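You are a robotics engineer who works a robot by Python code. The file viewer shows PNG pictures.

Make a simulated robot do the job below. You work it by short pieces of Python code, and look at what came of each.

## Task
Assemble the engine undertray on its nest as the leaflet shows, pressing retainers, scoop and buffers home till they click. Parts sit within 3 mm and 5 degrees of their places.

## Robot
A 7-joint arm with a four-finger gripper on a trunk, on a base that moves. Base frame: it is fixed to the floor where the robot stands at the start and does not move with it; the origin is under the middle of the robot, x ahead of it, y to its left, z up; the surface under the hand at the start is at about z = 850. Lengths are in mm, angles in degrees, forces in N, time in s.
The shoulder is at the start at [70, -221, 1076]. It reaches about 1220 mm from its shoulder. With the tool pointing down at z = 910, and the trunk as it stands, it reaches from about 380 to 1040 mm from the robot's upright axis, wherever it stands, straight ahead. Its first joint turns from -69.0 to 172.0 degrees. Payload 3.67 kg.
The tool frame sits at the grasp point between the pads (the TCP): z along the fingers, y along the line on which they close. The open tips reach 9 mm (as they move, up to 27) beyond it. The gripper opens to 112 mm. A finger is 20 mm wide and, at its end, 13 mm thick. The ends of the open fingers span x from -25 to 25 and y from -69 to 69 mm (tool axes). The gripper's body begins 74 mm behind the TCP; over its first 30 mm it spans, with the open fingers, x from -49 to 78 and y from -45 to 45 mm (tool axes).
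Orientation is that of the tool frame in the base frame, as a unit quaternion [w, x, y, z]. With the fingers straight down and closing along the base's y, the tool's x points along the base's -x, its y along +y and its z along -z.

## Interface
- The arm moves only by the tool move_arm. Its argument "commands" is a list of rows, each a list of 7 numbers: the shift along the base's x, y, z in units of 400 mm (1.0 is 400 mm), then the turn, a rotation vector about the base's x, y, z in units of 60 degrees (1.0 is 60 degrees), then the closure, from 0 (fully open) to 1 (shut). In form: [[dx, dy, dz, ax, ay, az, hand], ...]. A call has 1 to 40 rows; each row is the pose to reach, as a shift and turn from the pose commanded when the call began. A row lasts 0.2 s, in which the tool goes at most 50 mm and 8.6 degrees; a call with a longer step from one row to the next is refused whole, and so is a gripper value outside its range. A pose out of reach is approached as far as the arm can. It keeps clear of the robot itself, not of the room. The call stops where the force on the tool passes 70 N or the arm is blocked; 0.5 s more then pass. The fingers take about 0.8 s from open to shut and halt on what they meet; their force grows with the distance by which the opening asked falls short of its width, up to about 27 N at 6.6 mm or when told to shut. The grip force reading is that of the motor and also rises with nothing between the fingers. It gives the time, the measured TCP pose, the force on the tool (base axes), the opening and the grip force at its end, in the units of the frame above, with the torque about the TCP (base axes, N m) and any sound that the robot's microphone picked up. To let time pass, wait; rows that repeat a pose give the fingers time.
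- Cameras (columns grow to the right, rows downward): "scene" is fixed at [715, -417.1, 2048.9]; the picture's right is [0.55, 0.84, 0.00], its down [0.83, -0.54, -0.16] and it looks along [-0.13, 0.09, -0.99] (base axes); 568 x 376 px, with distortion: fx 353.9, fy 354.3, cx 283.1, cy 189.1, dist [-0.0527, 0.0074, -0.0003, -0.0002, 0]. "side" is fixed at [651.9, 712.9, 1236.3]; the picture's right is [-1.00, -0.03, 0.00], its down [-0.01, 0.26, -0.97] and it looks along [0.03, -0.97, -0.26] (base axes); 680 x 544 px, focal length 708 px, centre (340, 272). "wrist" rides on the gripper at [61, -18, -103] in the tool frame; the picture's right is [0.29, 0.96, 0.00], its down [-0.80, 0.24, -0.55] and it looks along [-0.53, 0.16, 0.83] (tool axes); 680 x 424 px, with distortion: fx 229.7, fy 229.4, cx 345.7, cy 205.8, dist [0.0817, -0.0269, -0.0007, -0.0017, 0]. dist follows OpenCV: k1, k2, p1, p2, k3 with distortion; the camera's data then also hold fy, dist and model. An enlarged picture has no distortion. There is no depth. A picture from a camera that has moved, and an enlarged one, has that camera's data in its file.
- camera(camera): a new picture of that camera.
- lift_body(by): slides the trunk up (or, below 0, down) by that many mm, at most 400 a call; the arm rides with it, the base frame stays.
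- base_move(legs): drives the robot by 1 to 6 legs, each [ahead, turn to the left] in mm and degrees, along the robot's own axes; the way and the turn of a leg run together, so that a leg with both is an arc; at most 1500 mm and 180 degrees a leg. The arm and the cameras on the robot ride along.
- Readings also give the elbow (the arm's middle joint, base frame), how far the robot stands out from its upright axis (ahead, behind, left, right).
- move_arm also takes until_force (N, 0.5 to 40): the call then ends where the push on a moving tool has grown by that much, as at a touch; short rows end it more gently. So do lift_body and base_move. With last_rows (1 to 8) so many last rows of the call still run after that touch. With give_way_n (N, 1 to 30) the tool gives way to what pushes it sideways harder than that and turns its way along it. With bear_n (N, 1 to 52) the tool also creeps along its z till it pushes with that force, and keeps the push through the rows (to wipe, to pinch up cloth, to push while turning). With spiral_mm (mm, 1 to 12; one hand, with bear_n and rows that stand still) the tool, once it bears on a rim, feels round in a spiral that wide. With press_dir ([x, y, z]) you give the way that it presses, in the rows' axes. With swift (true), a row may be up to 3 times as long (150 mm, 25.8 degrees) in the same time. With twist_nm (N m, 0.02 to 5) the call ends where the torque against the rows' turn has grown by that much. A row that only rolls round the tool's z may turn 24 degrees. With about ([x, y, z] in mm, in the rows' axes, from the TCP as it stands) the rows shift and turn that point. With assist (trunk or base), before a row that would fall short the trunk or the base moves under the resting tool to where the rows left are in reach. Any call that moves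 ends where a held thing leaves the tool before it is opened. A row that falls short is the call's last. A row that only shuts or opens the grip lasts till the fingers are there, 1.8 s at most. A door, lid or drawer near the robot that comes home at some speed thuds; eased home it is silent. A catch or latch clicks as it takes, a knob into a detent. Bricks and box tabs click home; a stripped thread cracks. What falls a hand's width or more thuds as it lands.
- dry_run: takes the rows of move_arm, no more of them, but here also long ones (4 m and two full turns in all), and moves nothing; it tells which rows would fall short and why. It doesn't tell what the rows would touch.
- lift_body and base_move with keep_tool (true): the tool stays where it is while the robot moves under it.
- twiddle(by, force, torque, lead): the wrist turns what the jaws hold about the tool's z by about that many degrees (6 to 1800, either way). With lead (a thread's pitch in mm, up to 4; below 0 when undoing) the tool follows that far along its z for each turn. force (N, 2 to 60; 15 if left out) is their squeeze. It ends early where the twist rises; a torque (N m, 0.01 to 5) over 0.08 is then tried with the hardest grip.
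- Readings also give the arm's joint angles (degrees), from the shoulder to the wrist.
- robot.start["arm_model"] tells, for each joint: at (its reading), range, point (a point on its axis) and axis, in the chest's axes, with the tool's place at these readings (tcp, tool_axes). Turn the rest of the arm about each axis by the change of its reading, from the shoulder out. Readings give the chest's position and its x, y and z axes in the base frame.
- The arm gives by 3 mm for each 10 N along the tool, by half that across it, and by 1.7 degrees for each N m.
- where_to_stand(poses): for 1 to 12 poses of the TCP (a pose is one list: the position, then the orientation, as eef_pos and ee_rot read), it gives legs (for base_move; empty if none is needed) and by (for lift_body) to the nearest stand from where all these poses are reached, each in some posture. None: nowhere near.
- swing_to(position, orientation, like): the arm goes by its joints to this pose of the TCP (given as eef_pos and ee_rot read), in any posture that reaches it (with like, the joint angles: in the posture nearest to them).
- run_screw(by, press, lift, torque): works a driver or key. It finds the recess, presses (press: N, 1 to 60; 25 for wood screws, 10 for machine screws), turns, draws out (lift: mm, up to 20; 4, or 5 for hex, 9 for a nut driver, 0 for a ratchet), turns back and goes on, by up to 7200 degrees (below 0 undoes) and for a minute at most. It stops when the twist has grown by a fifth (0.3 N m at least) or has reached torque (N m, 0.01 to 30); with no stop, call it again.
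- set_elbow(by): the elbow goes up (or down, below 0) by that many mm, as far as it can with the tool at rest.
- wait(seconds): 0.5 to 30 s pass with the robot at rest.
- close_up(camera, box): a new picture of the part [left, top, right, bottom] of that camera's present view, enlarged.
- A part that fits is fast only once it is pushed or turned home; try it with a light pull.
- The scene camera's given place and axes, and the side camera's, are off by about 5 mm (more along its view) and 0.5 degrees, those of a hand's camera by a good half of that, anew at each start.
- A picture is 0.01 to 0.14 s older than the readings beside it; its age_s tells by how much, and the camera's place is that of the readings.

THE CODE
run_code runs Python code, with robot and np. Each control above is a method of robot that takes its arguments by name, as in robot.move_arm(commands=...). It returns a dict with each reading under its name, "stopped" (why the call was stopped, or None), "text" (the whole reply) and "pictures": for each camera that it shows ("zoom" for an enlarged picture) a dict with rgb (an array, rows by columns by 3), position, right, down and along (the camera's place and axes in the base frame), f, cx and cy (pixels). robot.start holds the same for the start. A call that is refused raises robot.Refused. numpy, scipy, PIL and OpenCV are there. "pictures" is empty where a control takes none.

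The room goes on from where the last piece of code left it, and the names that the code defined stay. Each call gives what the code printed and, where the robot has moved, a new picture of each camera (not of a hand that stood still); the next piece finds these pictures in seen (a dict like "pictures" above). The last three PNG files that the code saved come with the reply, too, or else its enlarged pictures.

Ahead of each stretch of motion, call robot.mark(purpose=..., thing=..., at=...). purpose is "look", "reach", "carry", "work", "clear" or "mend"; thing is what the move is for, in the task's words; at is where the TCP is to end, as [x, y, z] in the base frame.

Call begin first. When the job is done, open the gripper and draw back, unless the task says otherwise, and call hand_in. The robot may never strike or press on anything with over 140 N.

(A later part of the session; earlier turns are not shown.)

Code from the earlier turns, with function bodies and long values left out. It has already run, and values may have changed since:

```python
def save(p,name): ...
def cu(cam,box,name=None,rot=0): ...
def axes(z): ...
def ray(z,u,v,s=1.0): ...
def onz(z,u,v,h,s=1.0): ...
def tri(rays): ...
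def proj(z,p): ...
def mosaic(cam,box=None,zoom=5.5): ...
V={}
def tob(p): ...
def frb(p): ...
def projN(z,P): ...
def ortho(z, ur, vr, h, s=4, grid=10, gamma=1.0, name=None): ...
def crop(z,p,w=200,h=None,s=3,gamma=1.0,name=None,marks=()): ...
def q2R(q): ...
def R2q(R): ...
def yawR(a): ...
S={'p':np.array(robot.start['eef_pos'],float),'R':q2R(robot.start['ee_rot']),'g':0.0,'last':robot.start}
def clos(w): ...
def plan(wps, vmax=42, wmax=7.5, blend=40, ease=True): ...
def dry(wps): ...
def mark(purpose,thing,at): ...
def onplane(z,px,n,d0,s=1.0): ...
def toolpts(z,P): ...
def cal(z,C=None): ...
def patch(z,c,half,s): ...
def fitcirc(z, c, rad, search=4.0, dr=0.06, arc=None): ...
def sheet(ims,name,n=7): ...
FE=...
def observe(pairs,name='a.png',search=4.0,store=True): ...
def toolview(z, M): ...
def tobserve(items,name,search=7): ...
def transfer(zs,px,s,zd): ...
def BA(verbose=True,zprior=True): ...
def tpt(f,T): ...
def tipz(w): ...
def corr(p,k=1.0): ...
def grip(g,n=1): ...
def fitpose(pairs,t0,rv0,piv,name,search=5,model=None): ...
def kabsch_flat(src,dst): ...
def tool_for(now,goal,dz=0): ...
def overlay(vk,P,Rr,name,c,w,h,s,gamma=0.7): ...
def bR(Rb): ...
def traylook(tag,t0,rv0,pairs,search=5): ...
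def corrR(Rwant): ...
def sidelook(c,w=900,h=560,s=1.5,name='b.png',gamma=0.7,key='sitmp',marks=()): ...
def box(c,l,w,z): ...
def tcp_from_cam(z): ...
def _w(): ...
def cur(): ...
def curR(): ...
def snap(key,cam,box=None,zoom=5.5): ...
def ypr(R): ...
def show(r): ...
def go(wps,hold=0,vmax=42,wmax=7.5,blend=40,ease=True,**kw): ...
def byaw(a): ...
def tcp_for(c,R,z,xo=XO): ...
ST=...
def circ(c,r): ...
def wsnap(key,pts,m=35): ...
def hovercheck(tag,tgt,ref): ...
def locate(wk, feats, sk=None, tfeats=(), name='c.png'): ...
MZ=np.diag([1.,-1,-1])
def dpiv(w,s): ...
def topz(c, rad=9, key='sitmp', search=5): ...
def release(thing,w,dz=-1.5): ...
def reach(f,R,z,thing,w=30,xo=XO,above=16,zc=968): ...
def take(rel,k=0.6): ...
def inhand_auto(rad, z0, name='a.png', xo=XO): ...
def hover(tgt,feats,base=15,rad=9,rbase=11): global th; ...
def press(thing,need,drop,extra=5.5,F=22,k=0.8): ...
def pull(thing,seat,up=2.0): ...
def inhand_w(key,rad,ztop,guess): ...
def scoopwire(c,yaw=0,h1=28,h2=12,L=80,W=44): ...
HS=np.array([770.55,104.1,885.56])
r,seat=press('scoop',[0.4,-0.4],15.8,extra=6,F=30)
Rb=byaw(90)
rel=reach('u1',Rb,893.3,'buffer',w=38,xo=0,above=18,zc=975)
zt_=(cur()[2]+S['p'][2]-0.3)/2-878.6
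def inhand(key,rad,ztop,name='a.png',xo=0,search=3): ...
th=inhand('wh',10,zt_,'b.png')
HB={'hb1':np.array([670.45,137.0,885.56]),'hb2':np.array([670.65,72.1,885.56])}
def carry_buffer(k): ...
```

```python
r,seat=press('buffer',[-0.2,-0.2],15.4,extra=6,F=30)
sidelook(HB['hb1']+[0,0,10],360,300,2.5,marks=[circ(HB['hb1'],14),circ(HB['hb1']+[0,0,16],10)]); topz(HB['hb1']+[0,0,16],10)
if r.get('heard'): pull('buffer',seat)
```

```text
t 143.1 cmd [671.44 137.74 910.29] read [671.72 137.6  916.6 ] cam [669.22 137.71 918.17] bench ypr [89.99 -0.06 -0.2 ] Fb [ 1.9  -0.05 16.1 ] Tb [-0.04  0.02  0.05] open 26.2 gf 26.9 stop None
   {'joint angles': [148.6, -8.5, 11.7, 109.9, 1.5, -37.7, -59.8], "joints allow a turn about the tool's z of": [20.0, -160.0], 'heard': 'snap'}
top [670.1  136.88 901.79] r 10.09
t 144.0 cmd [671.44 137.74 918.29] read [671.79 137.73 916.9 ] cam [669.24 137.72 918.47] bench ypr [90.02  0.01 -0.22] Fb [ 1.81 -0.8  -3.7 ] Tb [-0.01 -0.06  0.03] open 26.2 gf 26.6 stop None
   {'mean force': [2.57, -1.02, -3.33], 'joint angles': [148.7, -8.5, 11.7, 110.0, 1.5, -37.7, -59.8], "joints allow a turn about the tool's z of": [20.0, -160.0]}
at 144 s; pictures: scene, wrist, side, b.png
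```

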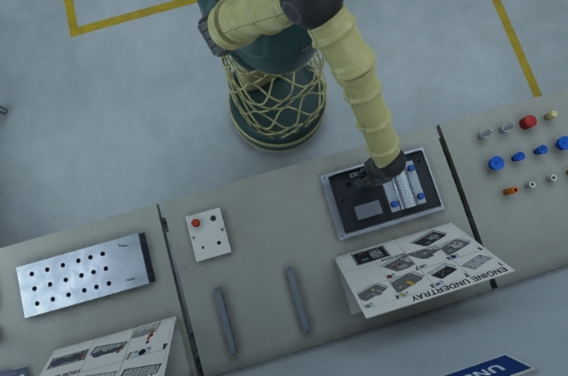

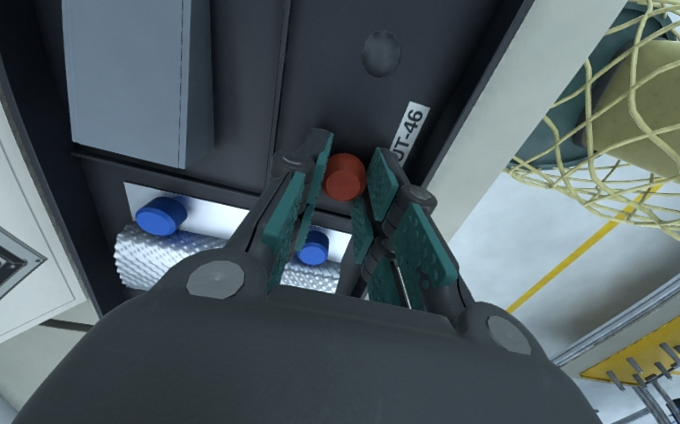

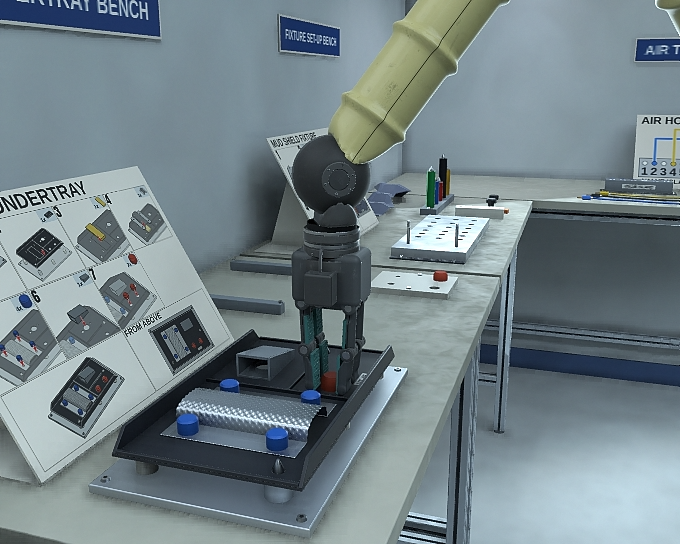

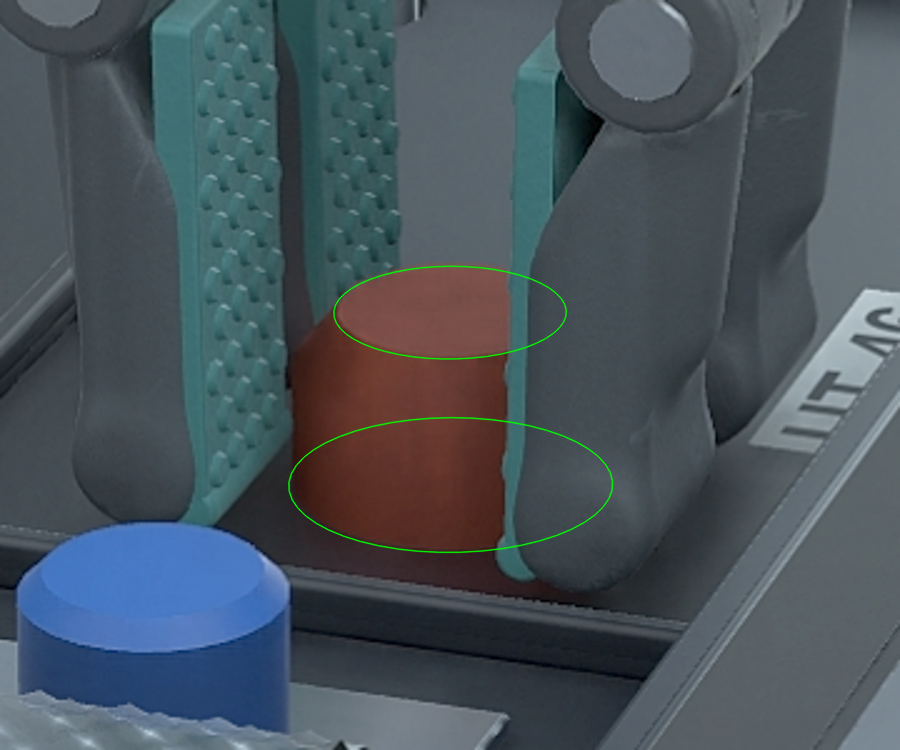

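```python
release('buffer',36,-1.8)
rel=reach('u2',Rb,893.3,'buffer',w=36,xo=0,above=18,zc=972)
assert np.hypot(*rel[:2])<3.0
take(rel,0.6)
zt_=(cur()[2]+S['p'][2]-0.3)/2-878.6
th=inhand('wh',10,zt_,'b.png')
assert abs(S['last']['opening']-26.2)<1.2
carry_buffer('hb2')
FE['B1']=(np.array([670.2,136.9,901.7]),10)
need=hover(HB['hb2'],['B1'],16,10,14)
```

```text
t 144.7 cmd [671.44 137.74 916.49] read [669.18 138.71 915.4 ] cam [669.42 137.96 916.62] bench ypr [90.05 -0.07 -0.15] Fb [-0.49 -0.46 -0.8 ] Tb [-0.01 -0.    0.01] open 36.4 gf 0.0 stop None
   {'joint angles': [148.7, -8.5, 11.8, 110.1, 1.5, -37.6, -59.7], "joints allow a turn about the tool's z of": [20.0, -160.0]}
t 149.4 cmd [ 652.93 -457.18  911.3 ] read [ 652.96 -457.38  908.8 ] cam [ 652.23 -456.58  911.42] bench ypr [89.88 -0.06 -0.05] Fb [ 0.4  -0.61 -0.1 ] Tb [ 0.02 -0.01  0.02] open 36.4 gf 0.1 stop None
   {'joint angles': [162.2, 24.8, -37.4, 116.9, -13.6, -34.4, -105.0], "joints allow a turn about the tool's z of": [350.0, -80.0]}
to go [ -0.85   0.9  -18.12]
t 151.6 cmd [ 652.42 -456.64  893.18] read [ 651.42 -458.16  892.4 ] cam [ 648.8  -457.89  892.49] bench ypr [90.03 -0.02 -0.1 ] Fb [ 0.68 -0.52 -0.7 ] Tb [-0.01 -0.02 -0.01] open 36.4 gf 0.1 stop None
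   {'joint angles': [160.8, 25.7, -37.1, 117.3, -14.0, -32.5, -104.8], "joints allow a turn about the tool's z of": [350.0, -90.0]}
t 152.4 cmd [ 652.42 -456.64  893.18] read [ 652.82 -456.59  892.4 ] cam [ 650.73 -456.46  892.76] bench ypr [90.02 -0.03 -0.03] Fb [-0.3  -0.72  0.8 ] Tb [-0.    0.01 -0.02] open 26.1 gf 26.7 stop None
   {'mean force': [0.33, 0.2, -0.12], 'joint angles': [160.8, 25.7, -37.1, 117.3, -13.9, -32.5, -104.7], "joints allow a turn about the tool's z of": [350.0, -90.0]}
in hand [ 0.87 -0.04 14.22] r 9.96
t 153.6 cmd [ 652.42 -456.64  906.18] read [ 651.52 -456.46  905.2 ] cam [ 650.51 -455.24  906.21] bench ypr [89.85  0.04 -0.09] Fb [1.22 0.79 0.5 ] Tb [ 0.03 -0.01 -0.01] open 26.1 gf 27.0 stop None
   {'joint angles': [161.9, 25.0, -37.2, 117.2, -13.9, -33.9, -104.7], "joints allow a turn about the tool's z of": [350.0, -80.0]}
t 158.8 cmd [671.81  72.97 930.78] read [669.26  73.48 930.6 ] cam [669.77  73.86 930.75] bench ypr [90.03 -0.02 -0.05] Fb [ 0.54  0.27 -0.1 ] Tb [0.01 0.   0.01] open 26.1 gf 27.0 stop None
   {'joint angles': [152.0, -9.9, 4.1, 114.3, 11.1, -37.4, -73.5], "joints allow a turn about the tool's z of": [20.0, -160.0]}
in hand [ 0.87 -0.03 14.22] r 9.96
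delta [ 0.15 -0.85 -0.13] [0.04, 0.56, 0.58]
base [669.96  72.13 900.39] need [  0.69  -0.03 -14.83]
at 159 s; pictures: scene, wrist, side, a.png, c.png, b.png
```

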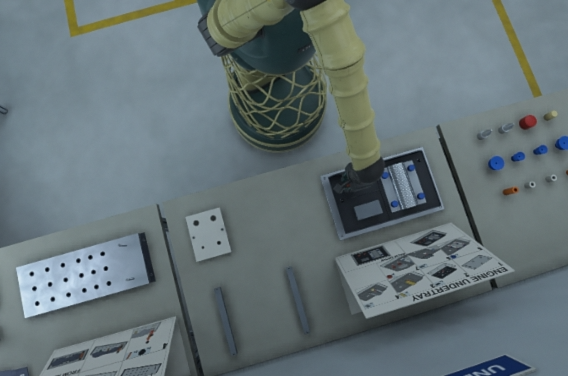

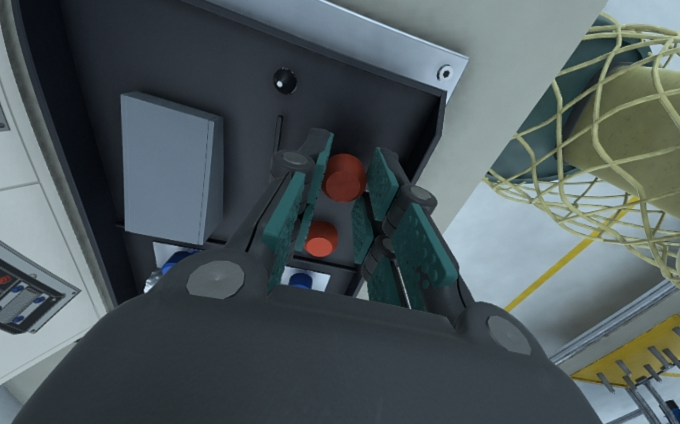

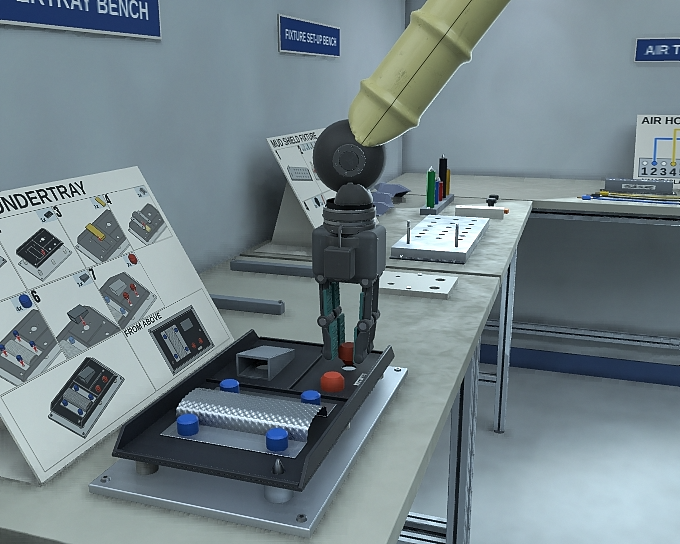

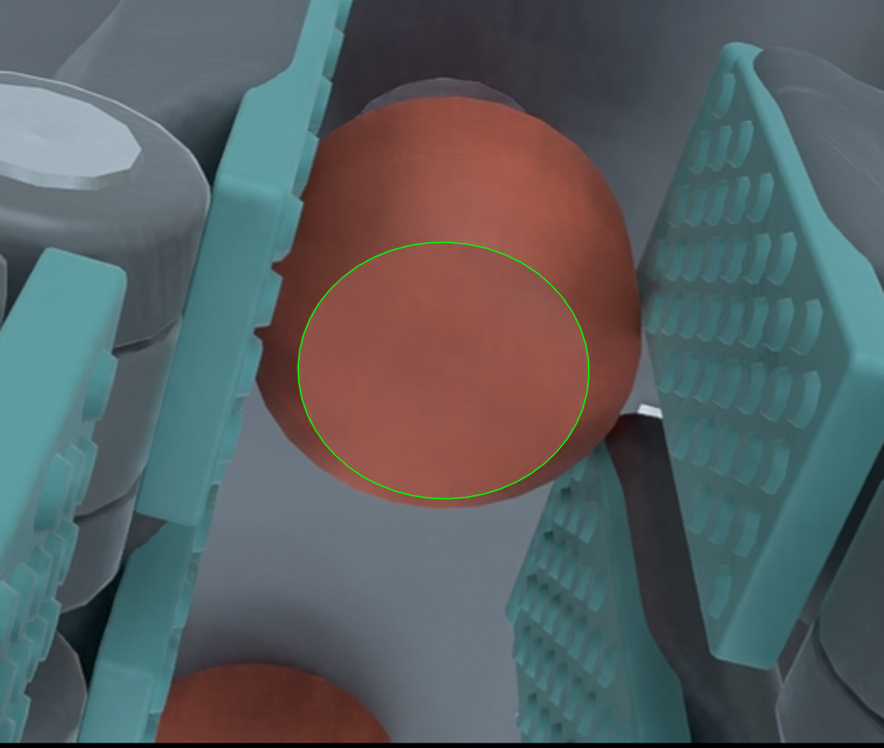

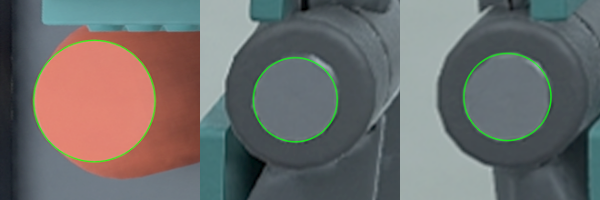

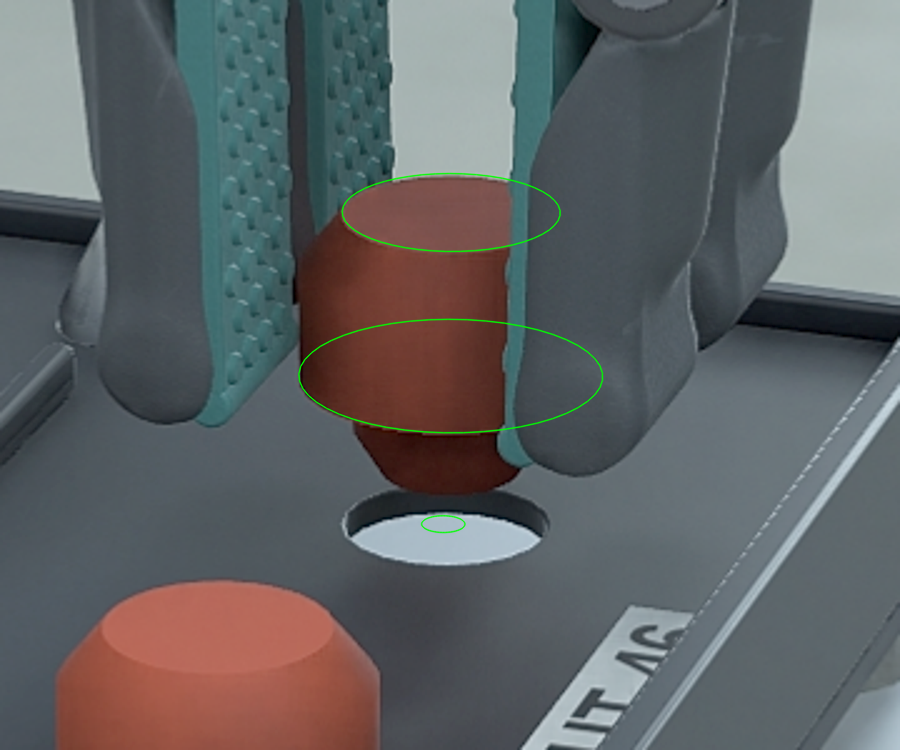

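```python
r,seat=press('buffer',[0.1,0],14.8,extra=6,F=30)
sidelook(HB['hb2']+[0,0,10],360,300,2.5,marks=[circ(HB['hb2'],14),circ(HB['hb2']+[0,0,16],10)]); topz(HB['hb2']+[0,0,16],10)
if r.get('heard'): pull('buffer',seat)
```

```text
t 160.7 cmd [671.89  72.97 909.98] read [670.72  72.47 915.5 ] cam [669.97  73.   915.29] bench ypr [90.04 -0.11 -0.07] Fb [-1.32  0.54 17.2 ] Tb [-0.02  0.07  0.02] open 26.1 gf 26.8 stop None
   {'joint angles': [150.6, -9.8, 4.2, 114.4, 10.9, -35.8, -73.4], "joints allow a turn about the tool's z of": [20.0, -160.0], 'heard': 'snap'}
top [670.74  72.13 901.84] r 9.89
t 161.6 cmd [671.89  72.97 917.98] read [671.21  72.93 916.5 ] cam [670.85  72.28 917.28] bench ypr [89.99 -0.1  -0.27] Fb [ 0.31  1.04 -2.4 ] Tb [-0.01 -0.01  0.08] open 26.1 gf 26.6 stop None
   {'mean force': [0.58, 0.91, -2.91], 'joint angles': [150.8, -9.8, 4.2, 114.5, 10.8, -36.0, -73.3], "joints allow a turn about the tool's z of": [20.0, -160.0]}
at 162 s; pictures: scene, wrist, side, b.png
```

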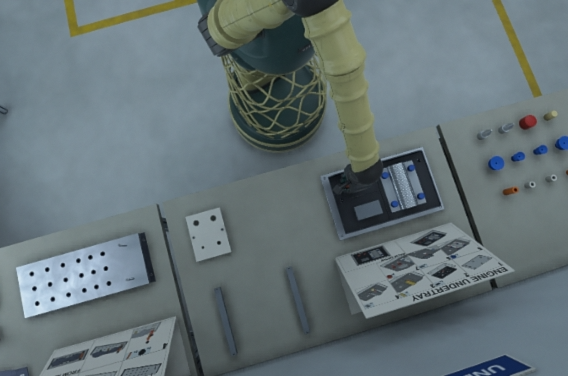

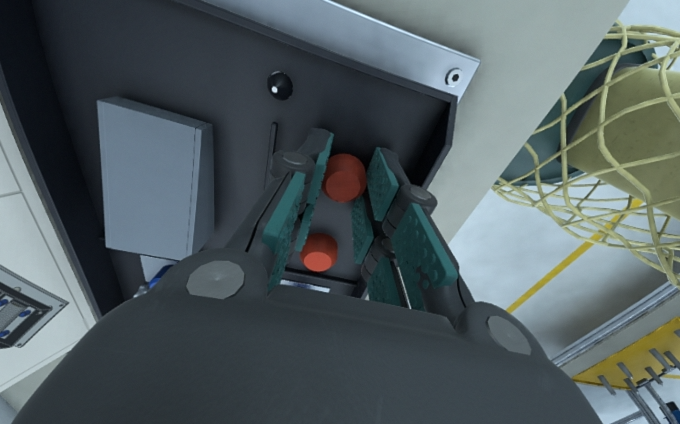

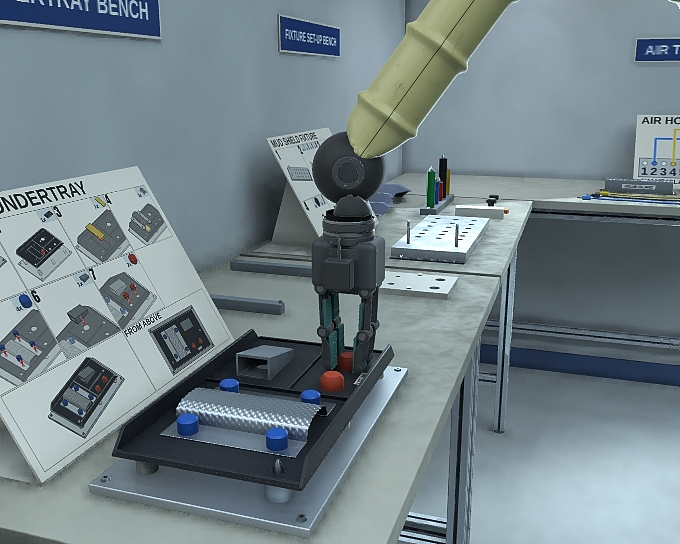

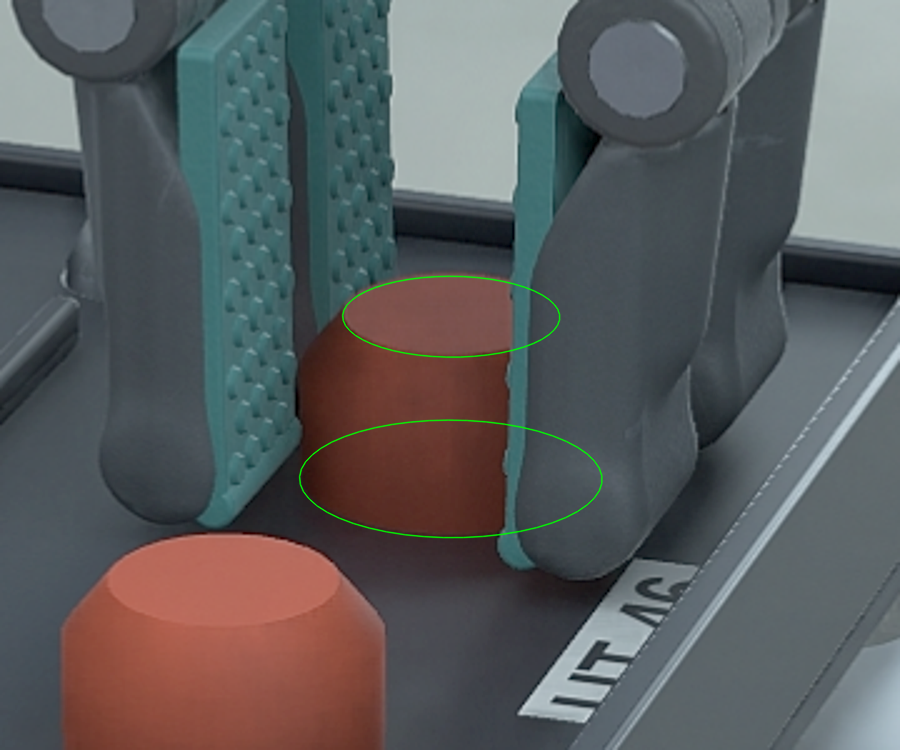

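```python
release('buffer',36,-2.0)
end=frb([640,-130,1120]); mark('clear','undertray',end)
r=go([(S['p']+[0,0,85],),(end,None,0.0)],blend=40)
sidelook([726,200,885],1750,1100,0.85,name='a.png',key='siF')
for k in ST: topz(ST[k]+[0,0,5.4],key='siF')
for k in HB: topz(HB[k]+[0,0,16],10,key='siF')
snap('scF','scene',[312,140,455,245])
ortho(cal(V['scF']),(605,850),(-20,375),895,s=3.4,grid=0,gamma=0.7,name='b.png')
cu('side',[30,340,150,450],'c.png');
```

```text
t 162.3 cmd [671.89  72.97 915.98] read [671.73  72.25 914.7 ] cam [671.42  72.95 915.25] bench ypr [90.08  0.03 -0.15] Fb [-0.19  1.3   0.7 ] Tb [0.   0.   0.02] open 35.9 gf 0.1 stop None
   {'joint angles': [150.6, -9.7, 4.2, 114.4, 10.7, -35.9, -73.3], "joints allow a turn about the tool's z of": [20.0, -160.0]}
t 164.9 cmd [ 640. -130. 1120.] read [ 640.03 -131.21 1119.1 ] cam [ 638.46 -130.86 1120.37] bench ypr [90.22 -0.02  0.35] Fb [0.41 0.02 0.2 ] Tb [ 0.02 -0.   -0.03] open 111.8 gf 0.0 stop None
   {'joint angles': [169.7, -12.3, -20.1, 118.5, 18.3, -57.1, -101.6], "joints allow a turn about the tool's z of": [0.0, -70.0]}
top [674.95 290.73 903.12] r 8.93
top [675.32 196.97 903.19] r 8.98
top [775.21 197.06 903.09] r 9.0
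top [774.86 290.84 903.01] r 8.94
top [670.55 137.03 901.96] r 10.0
top [670.83  72.16 901.94] r 10.01
at 165 s; pictures: scene, wrist, side, a.png, b.png, c.png
```

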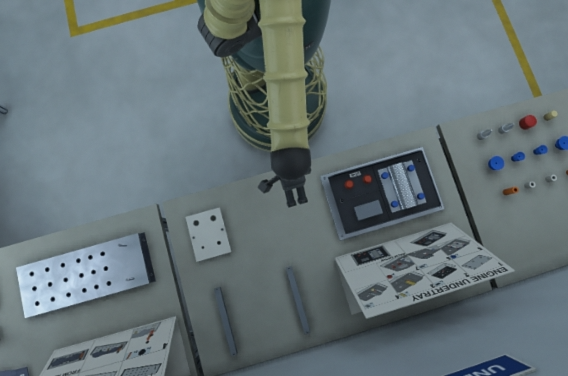

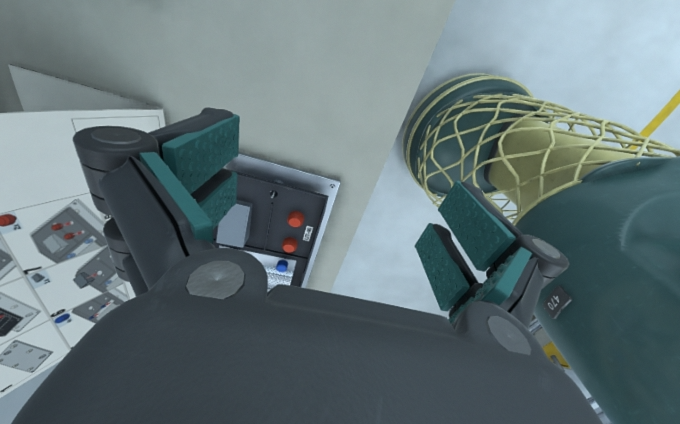

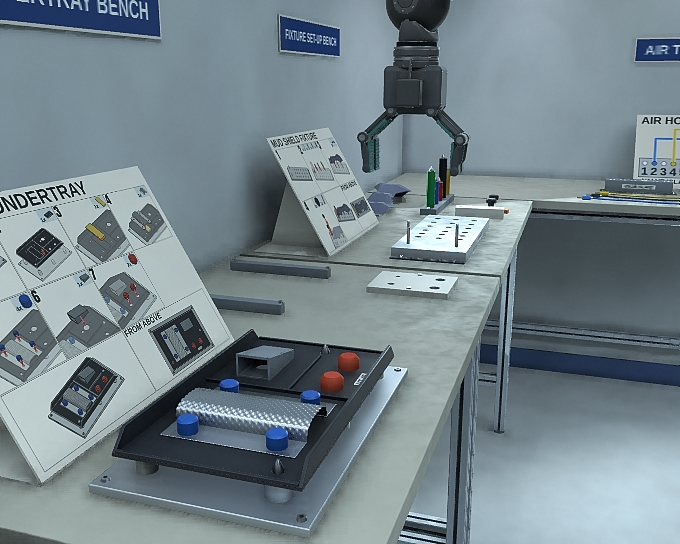

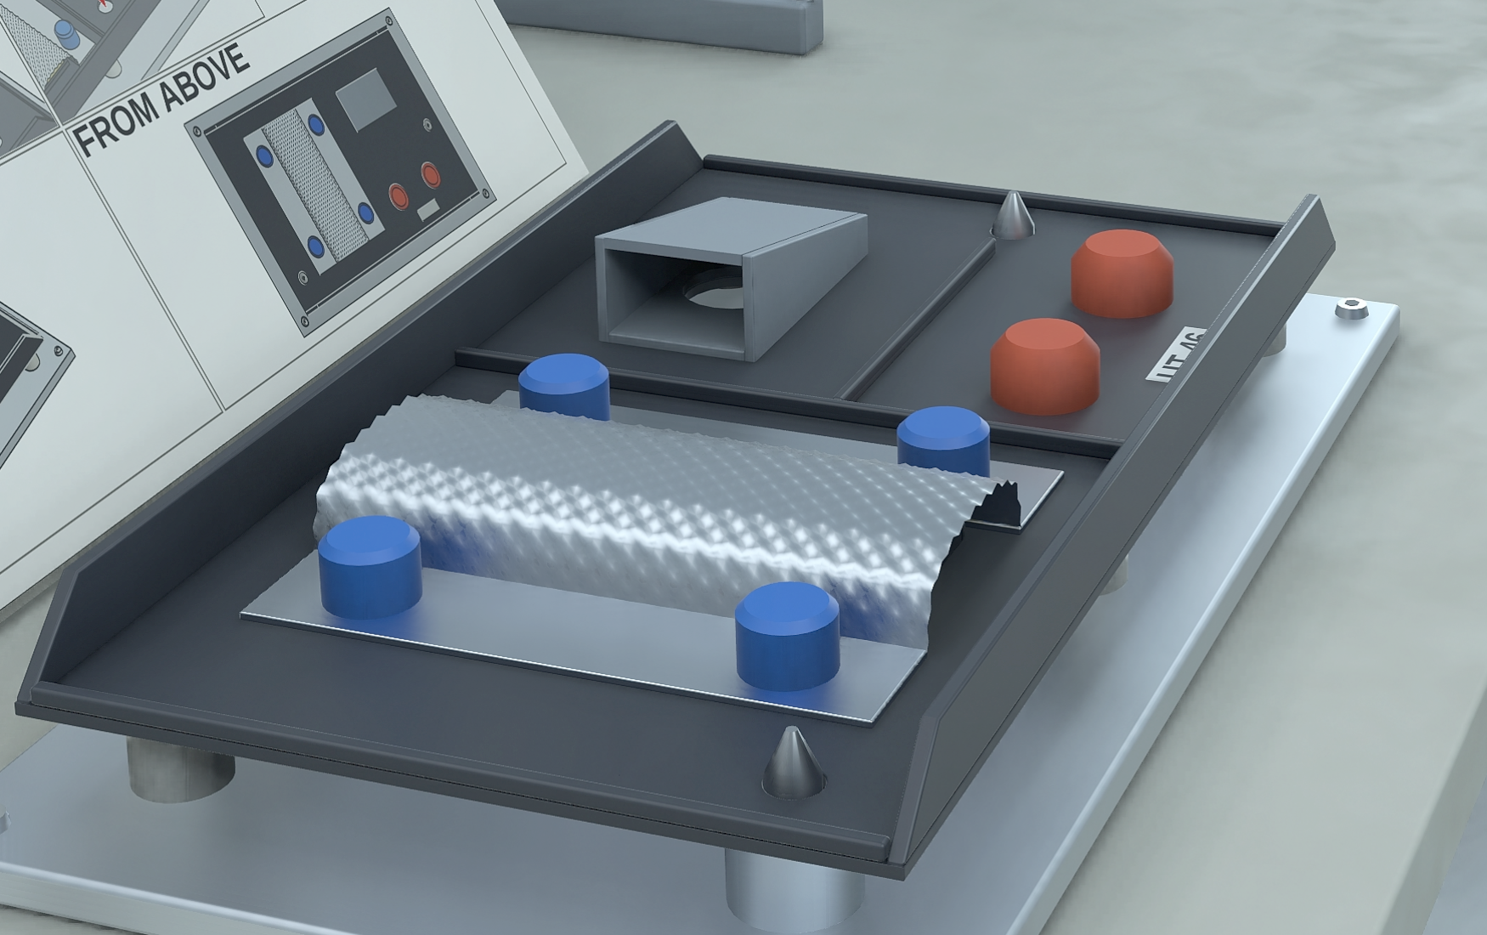

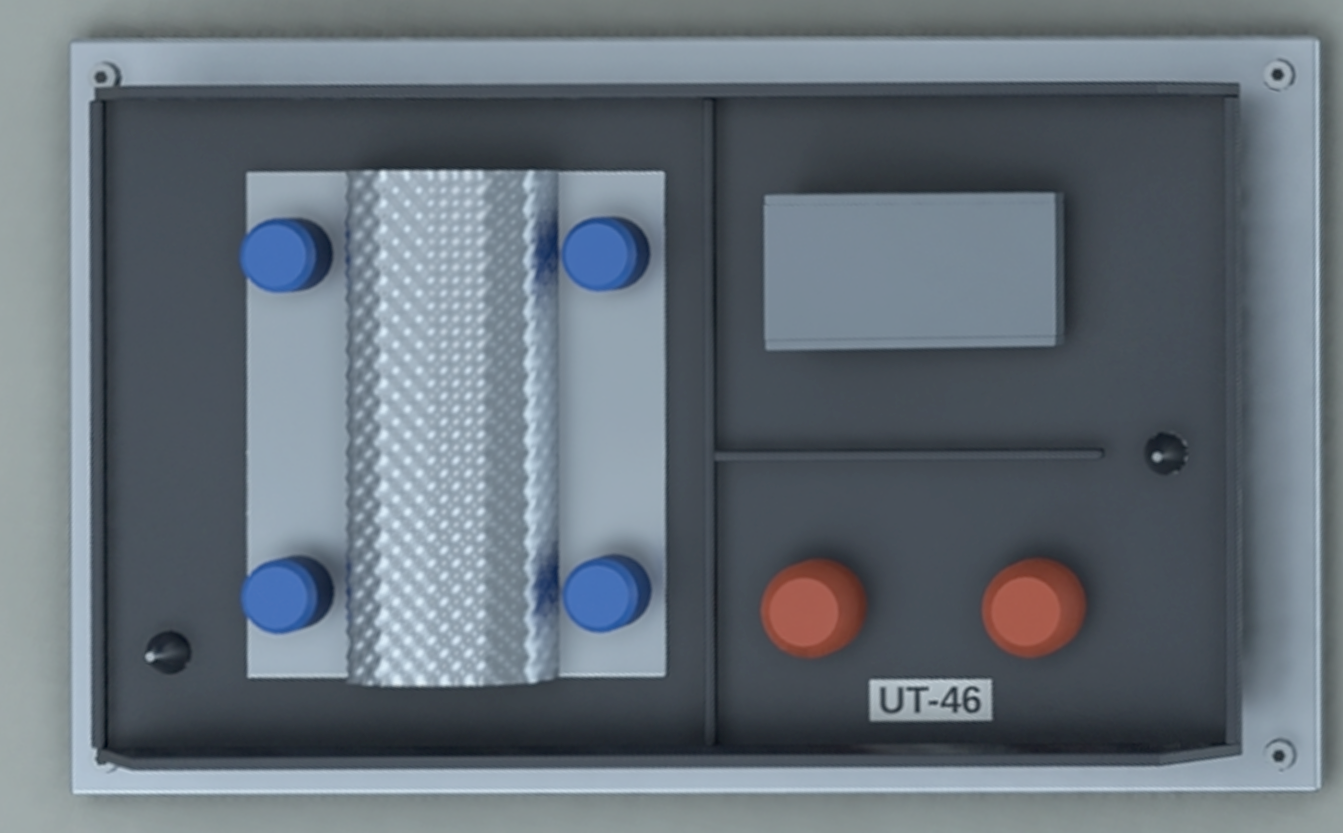

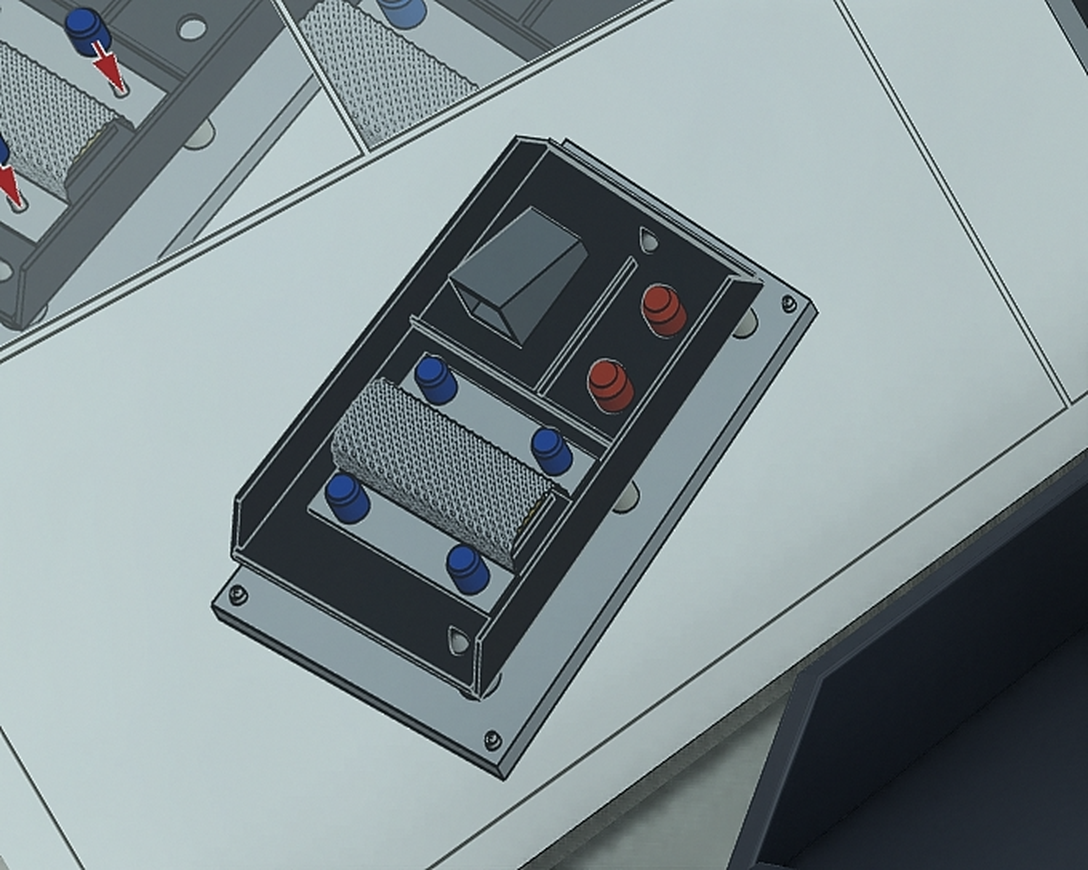

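Request:
hand_in()

```text
Handed in.
```

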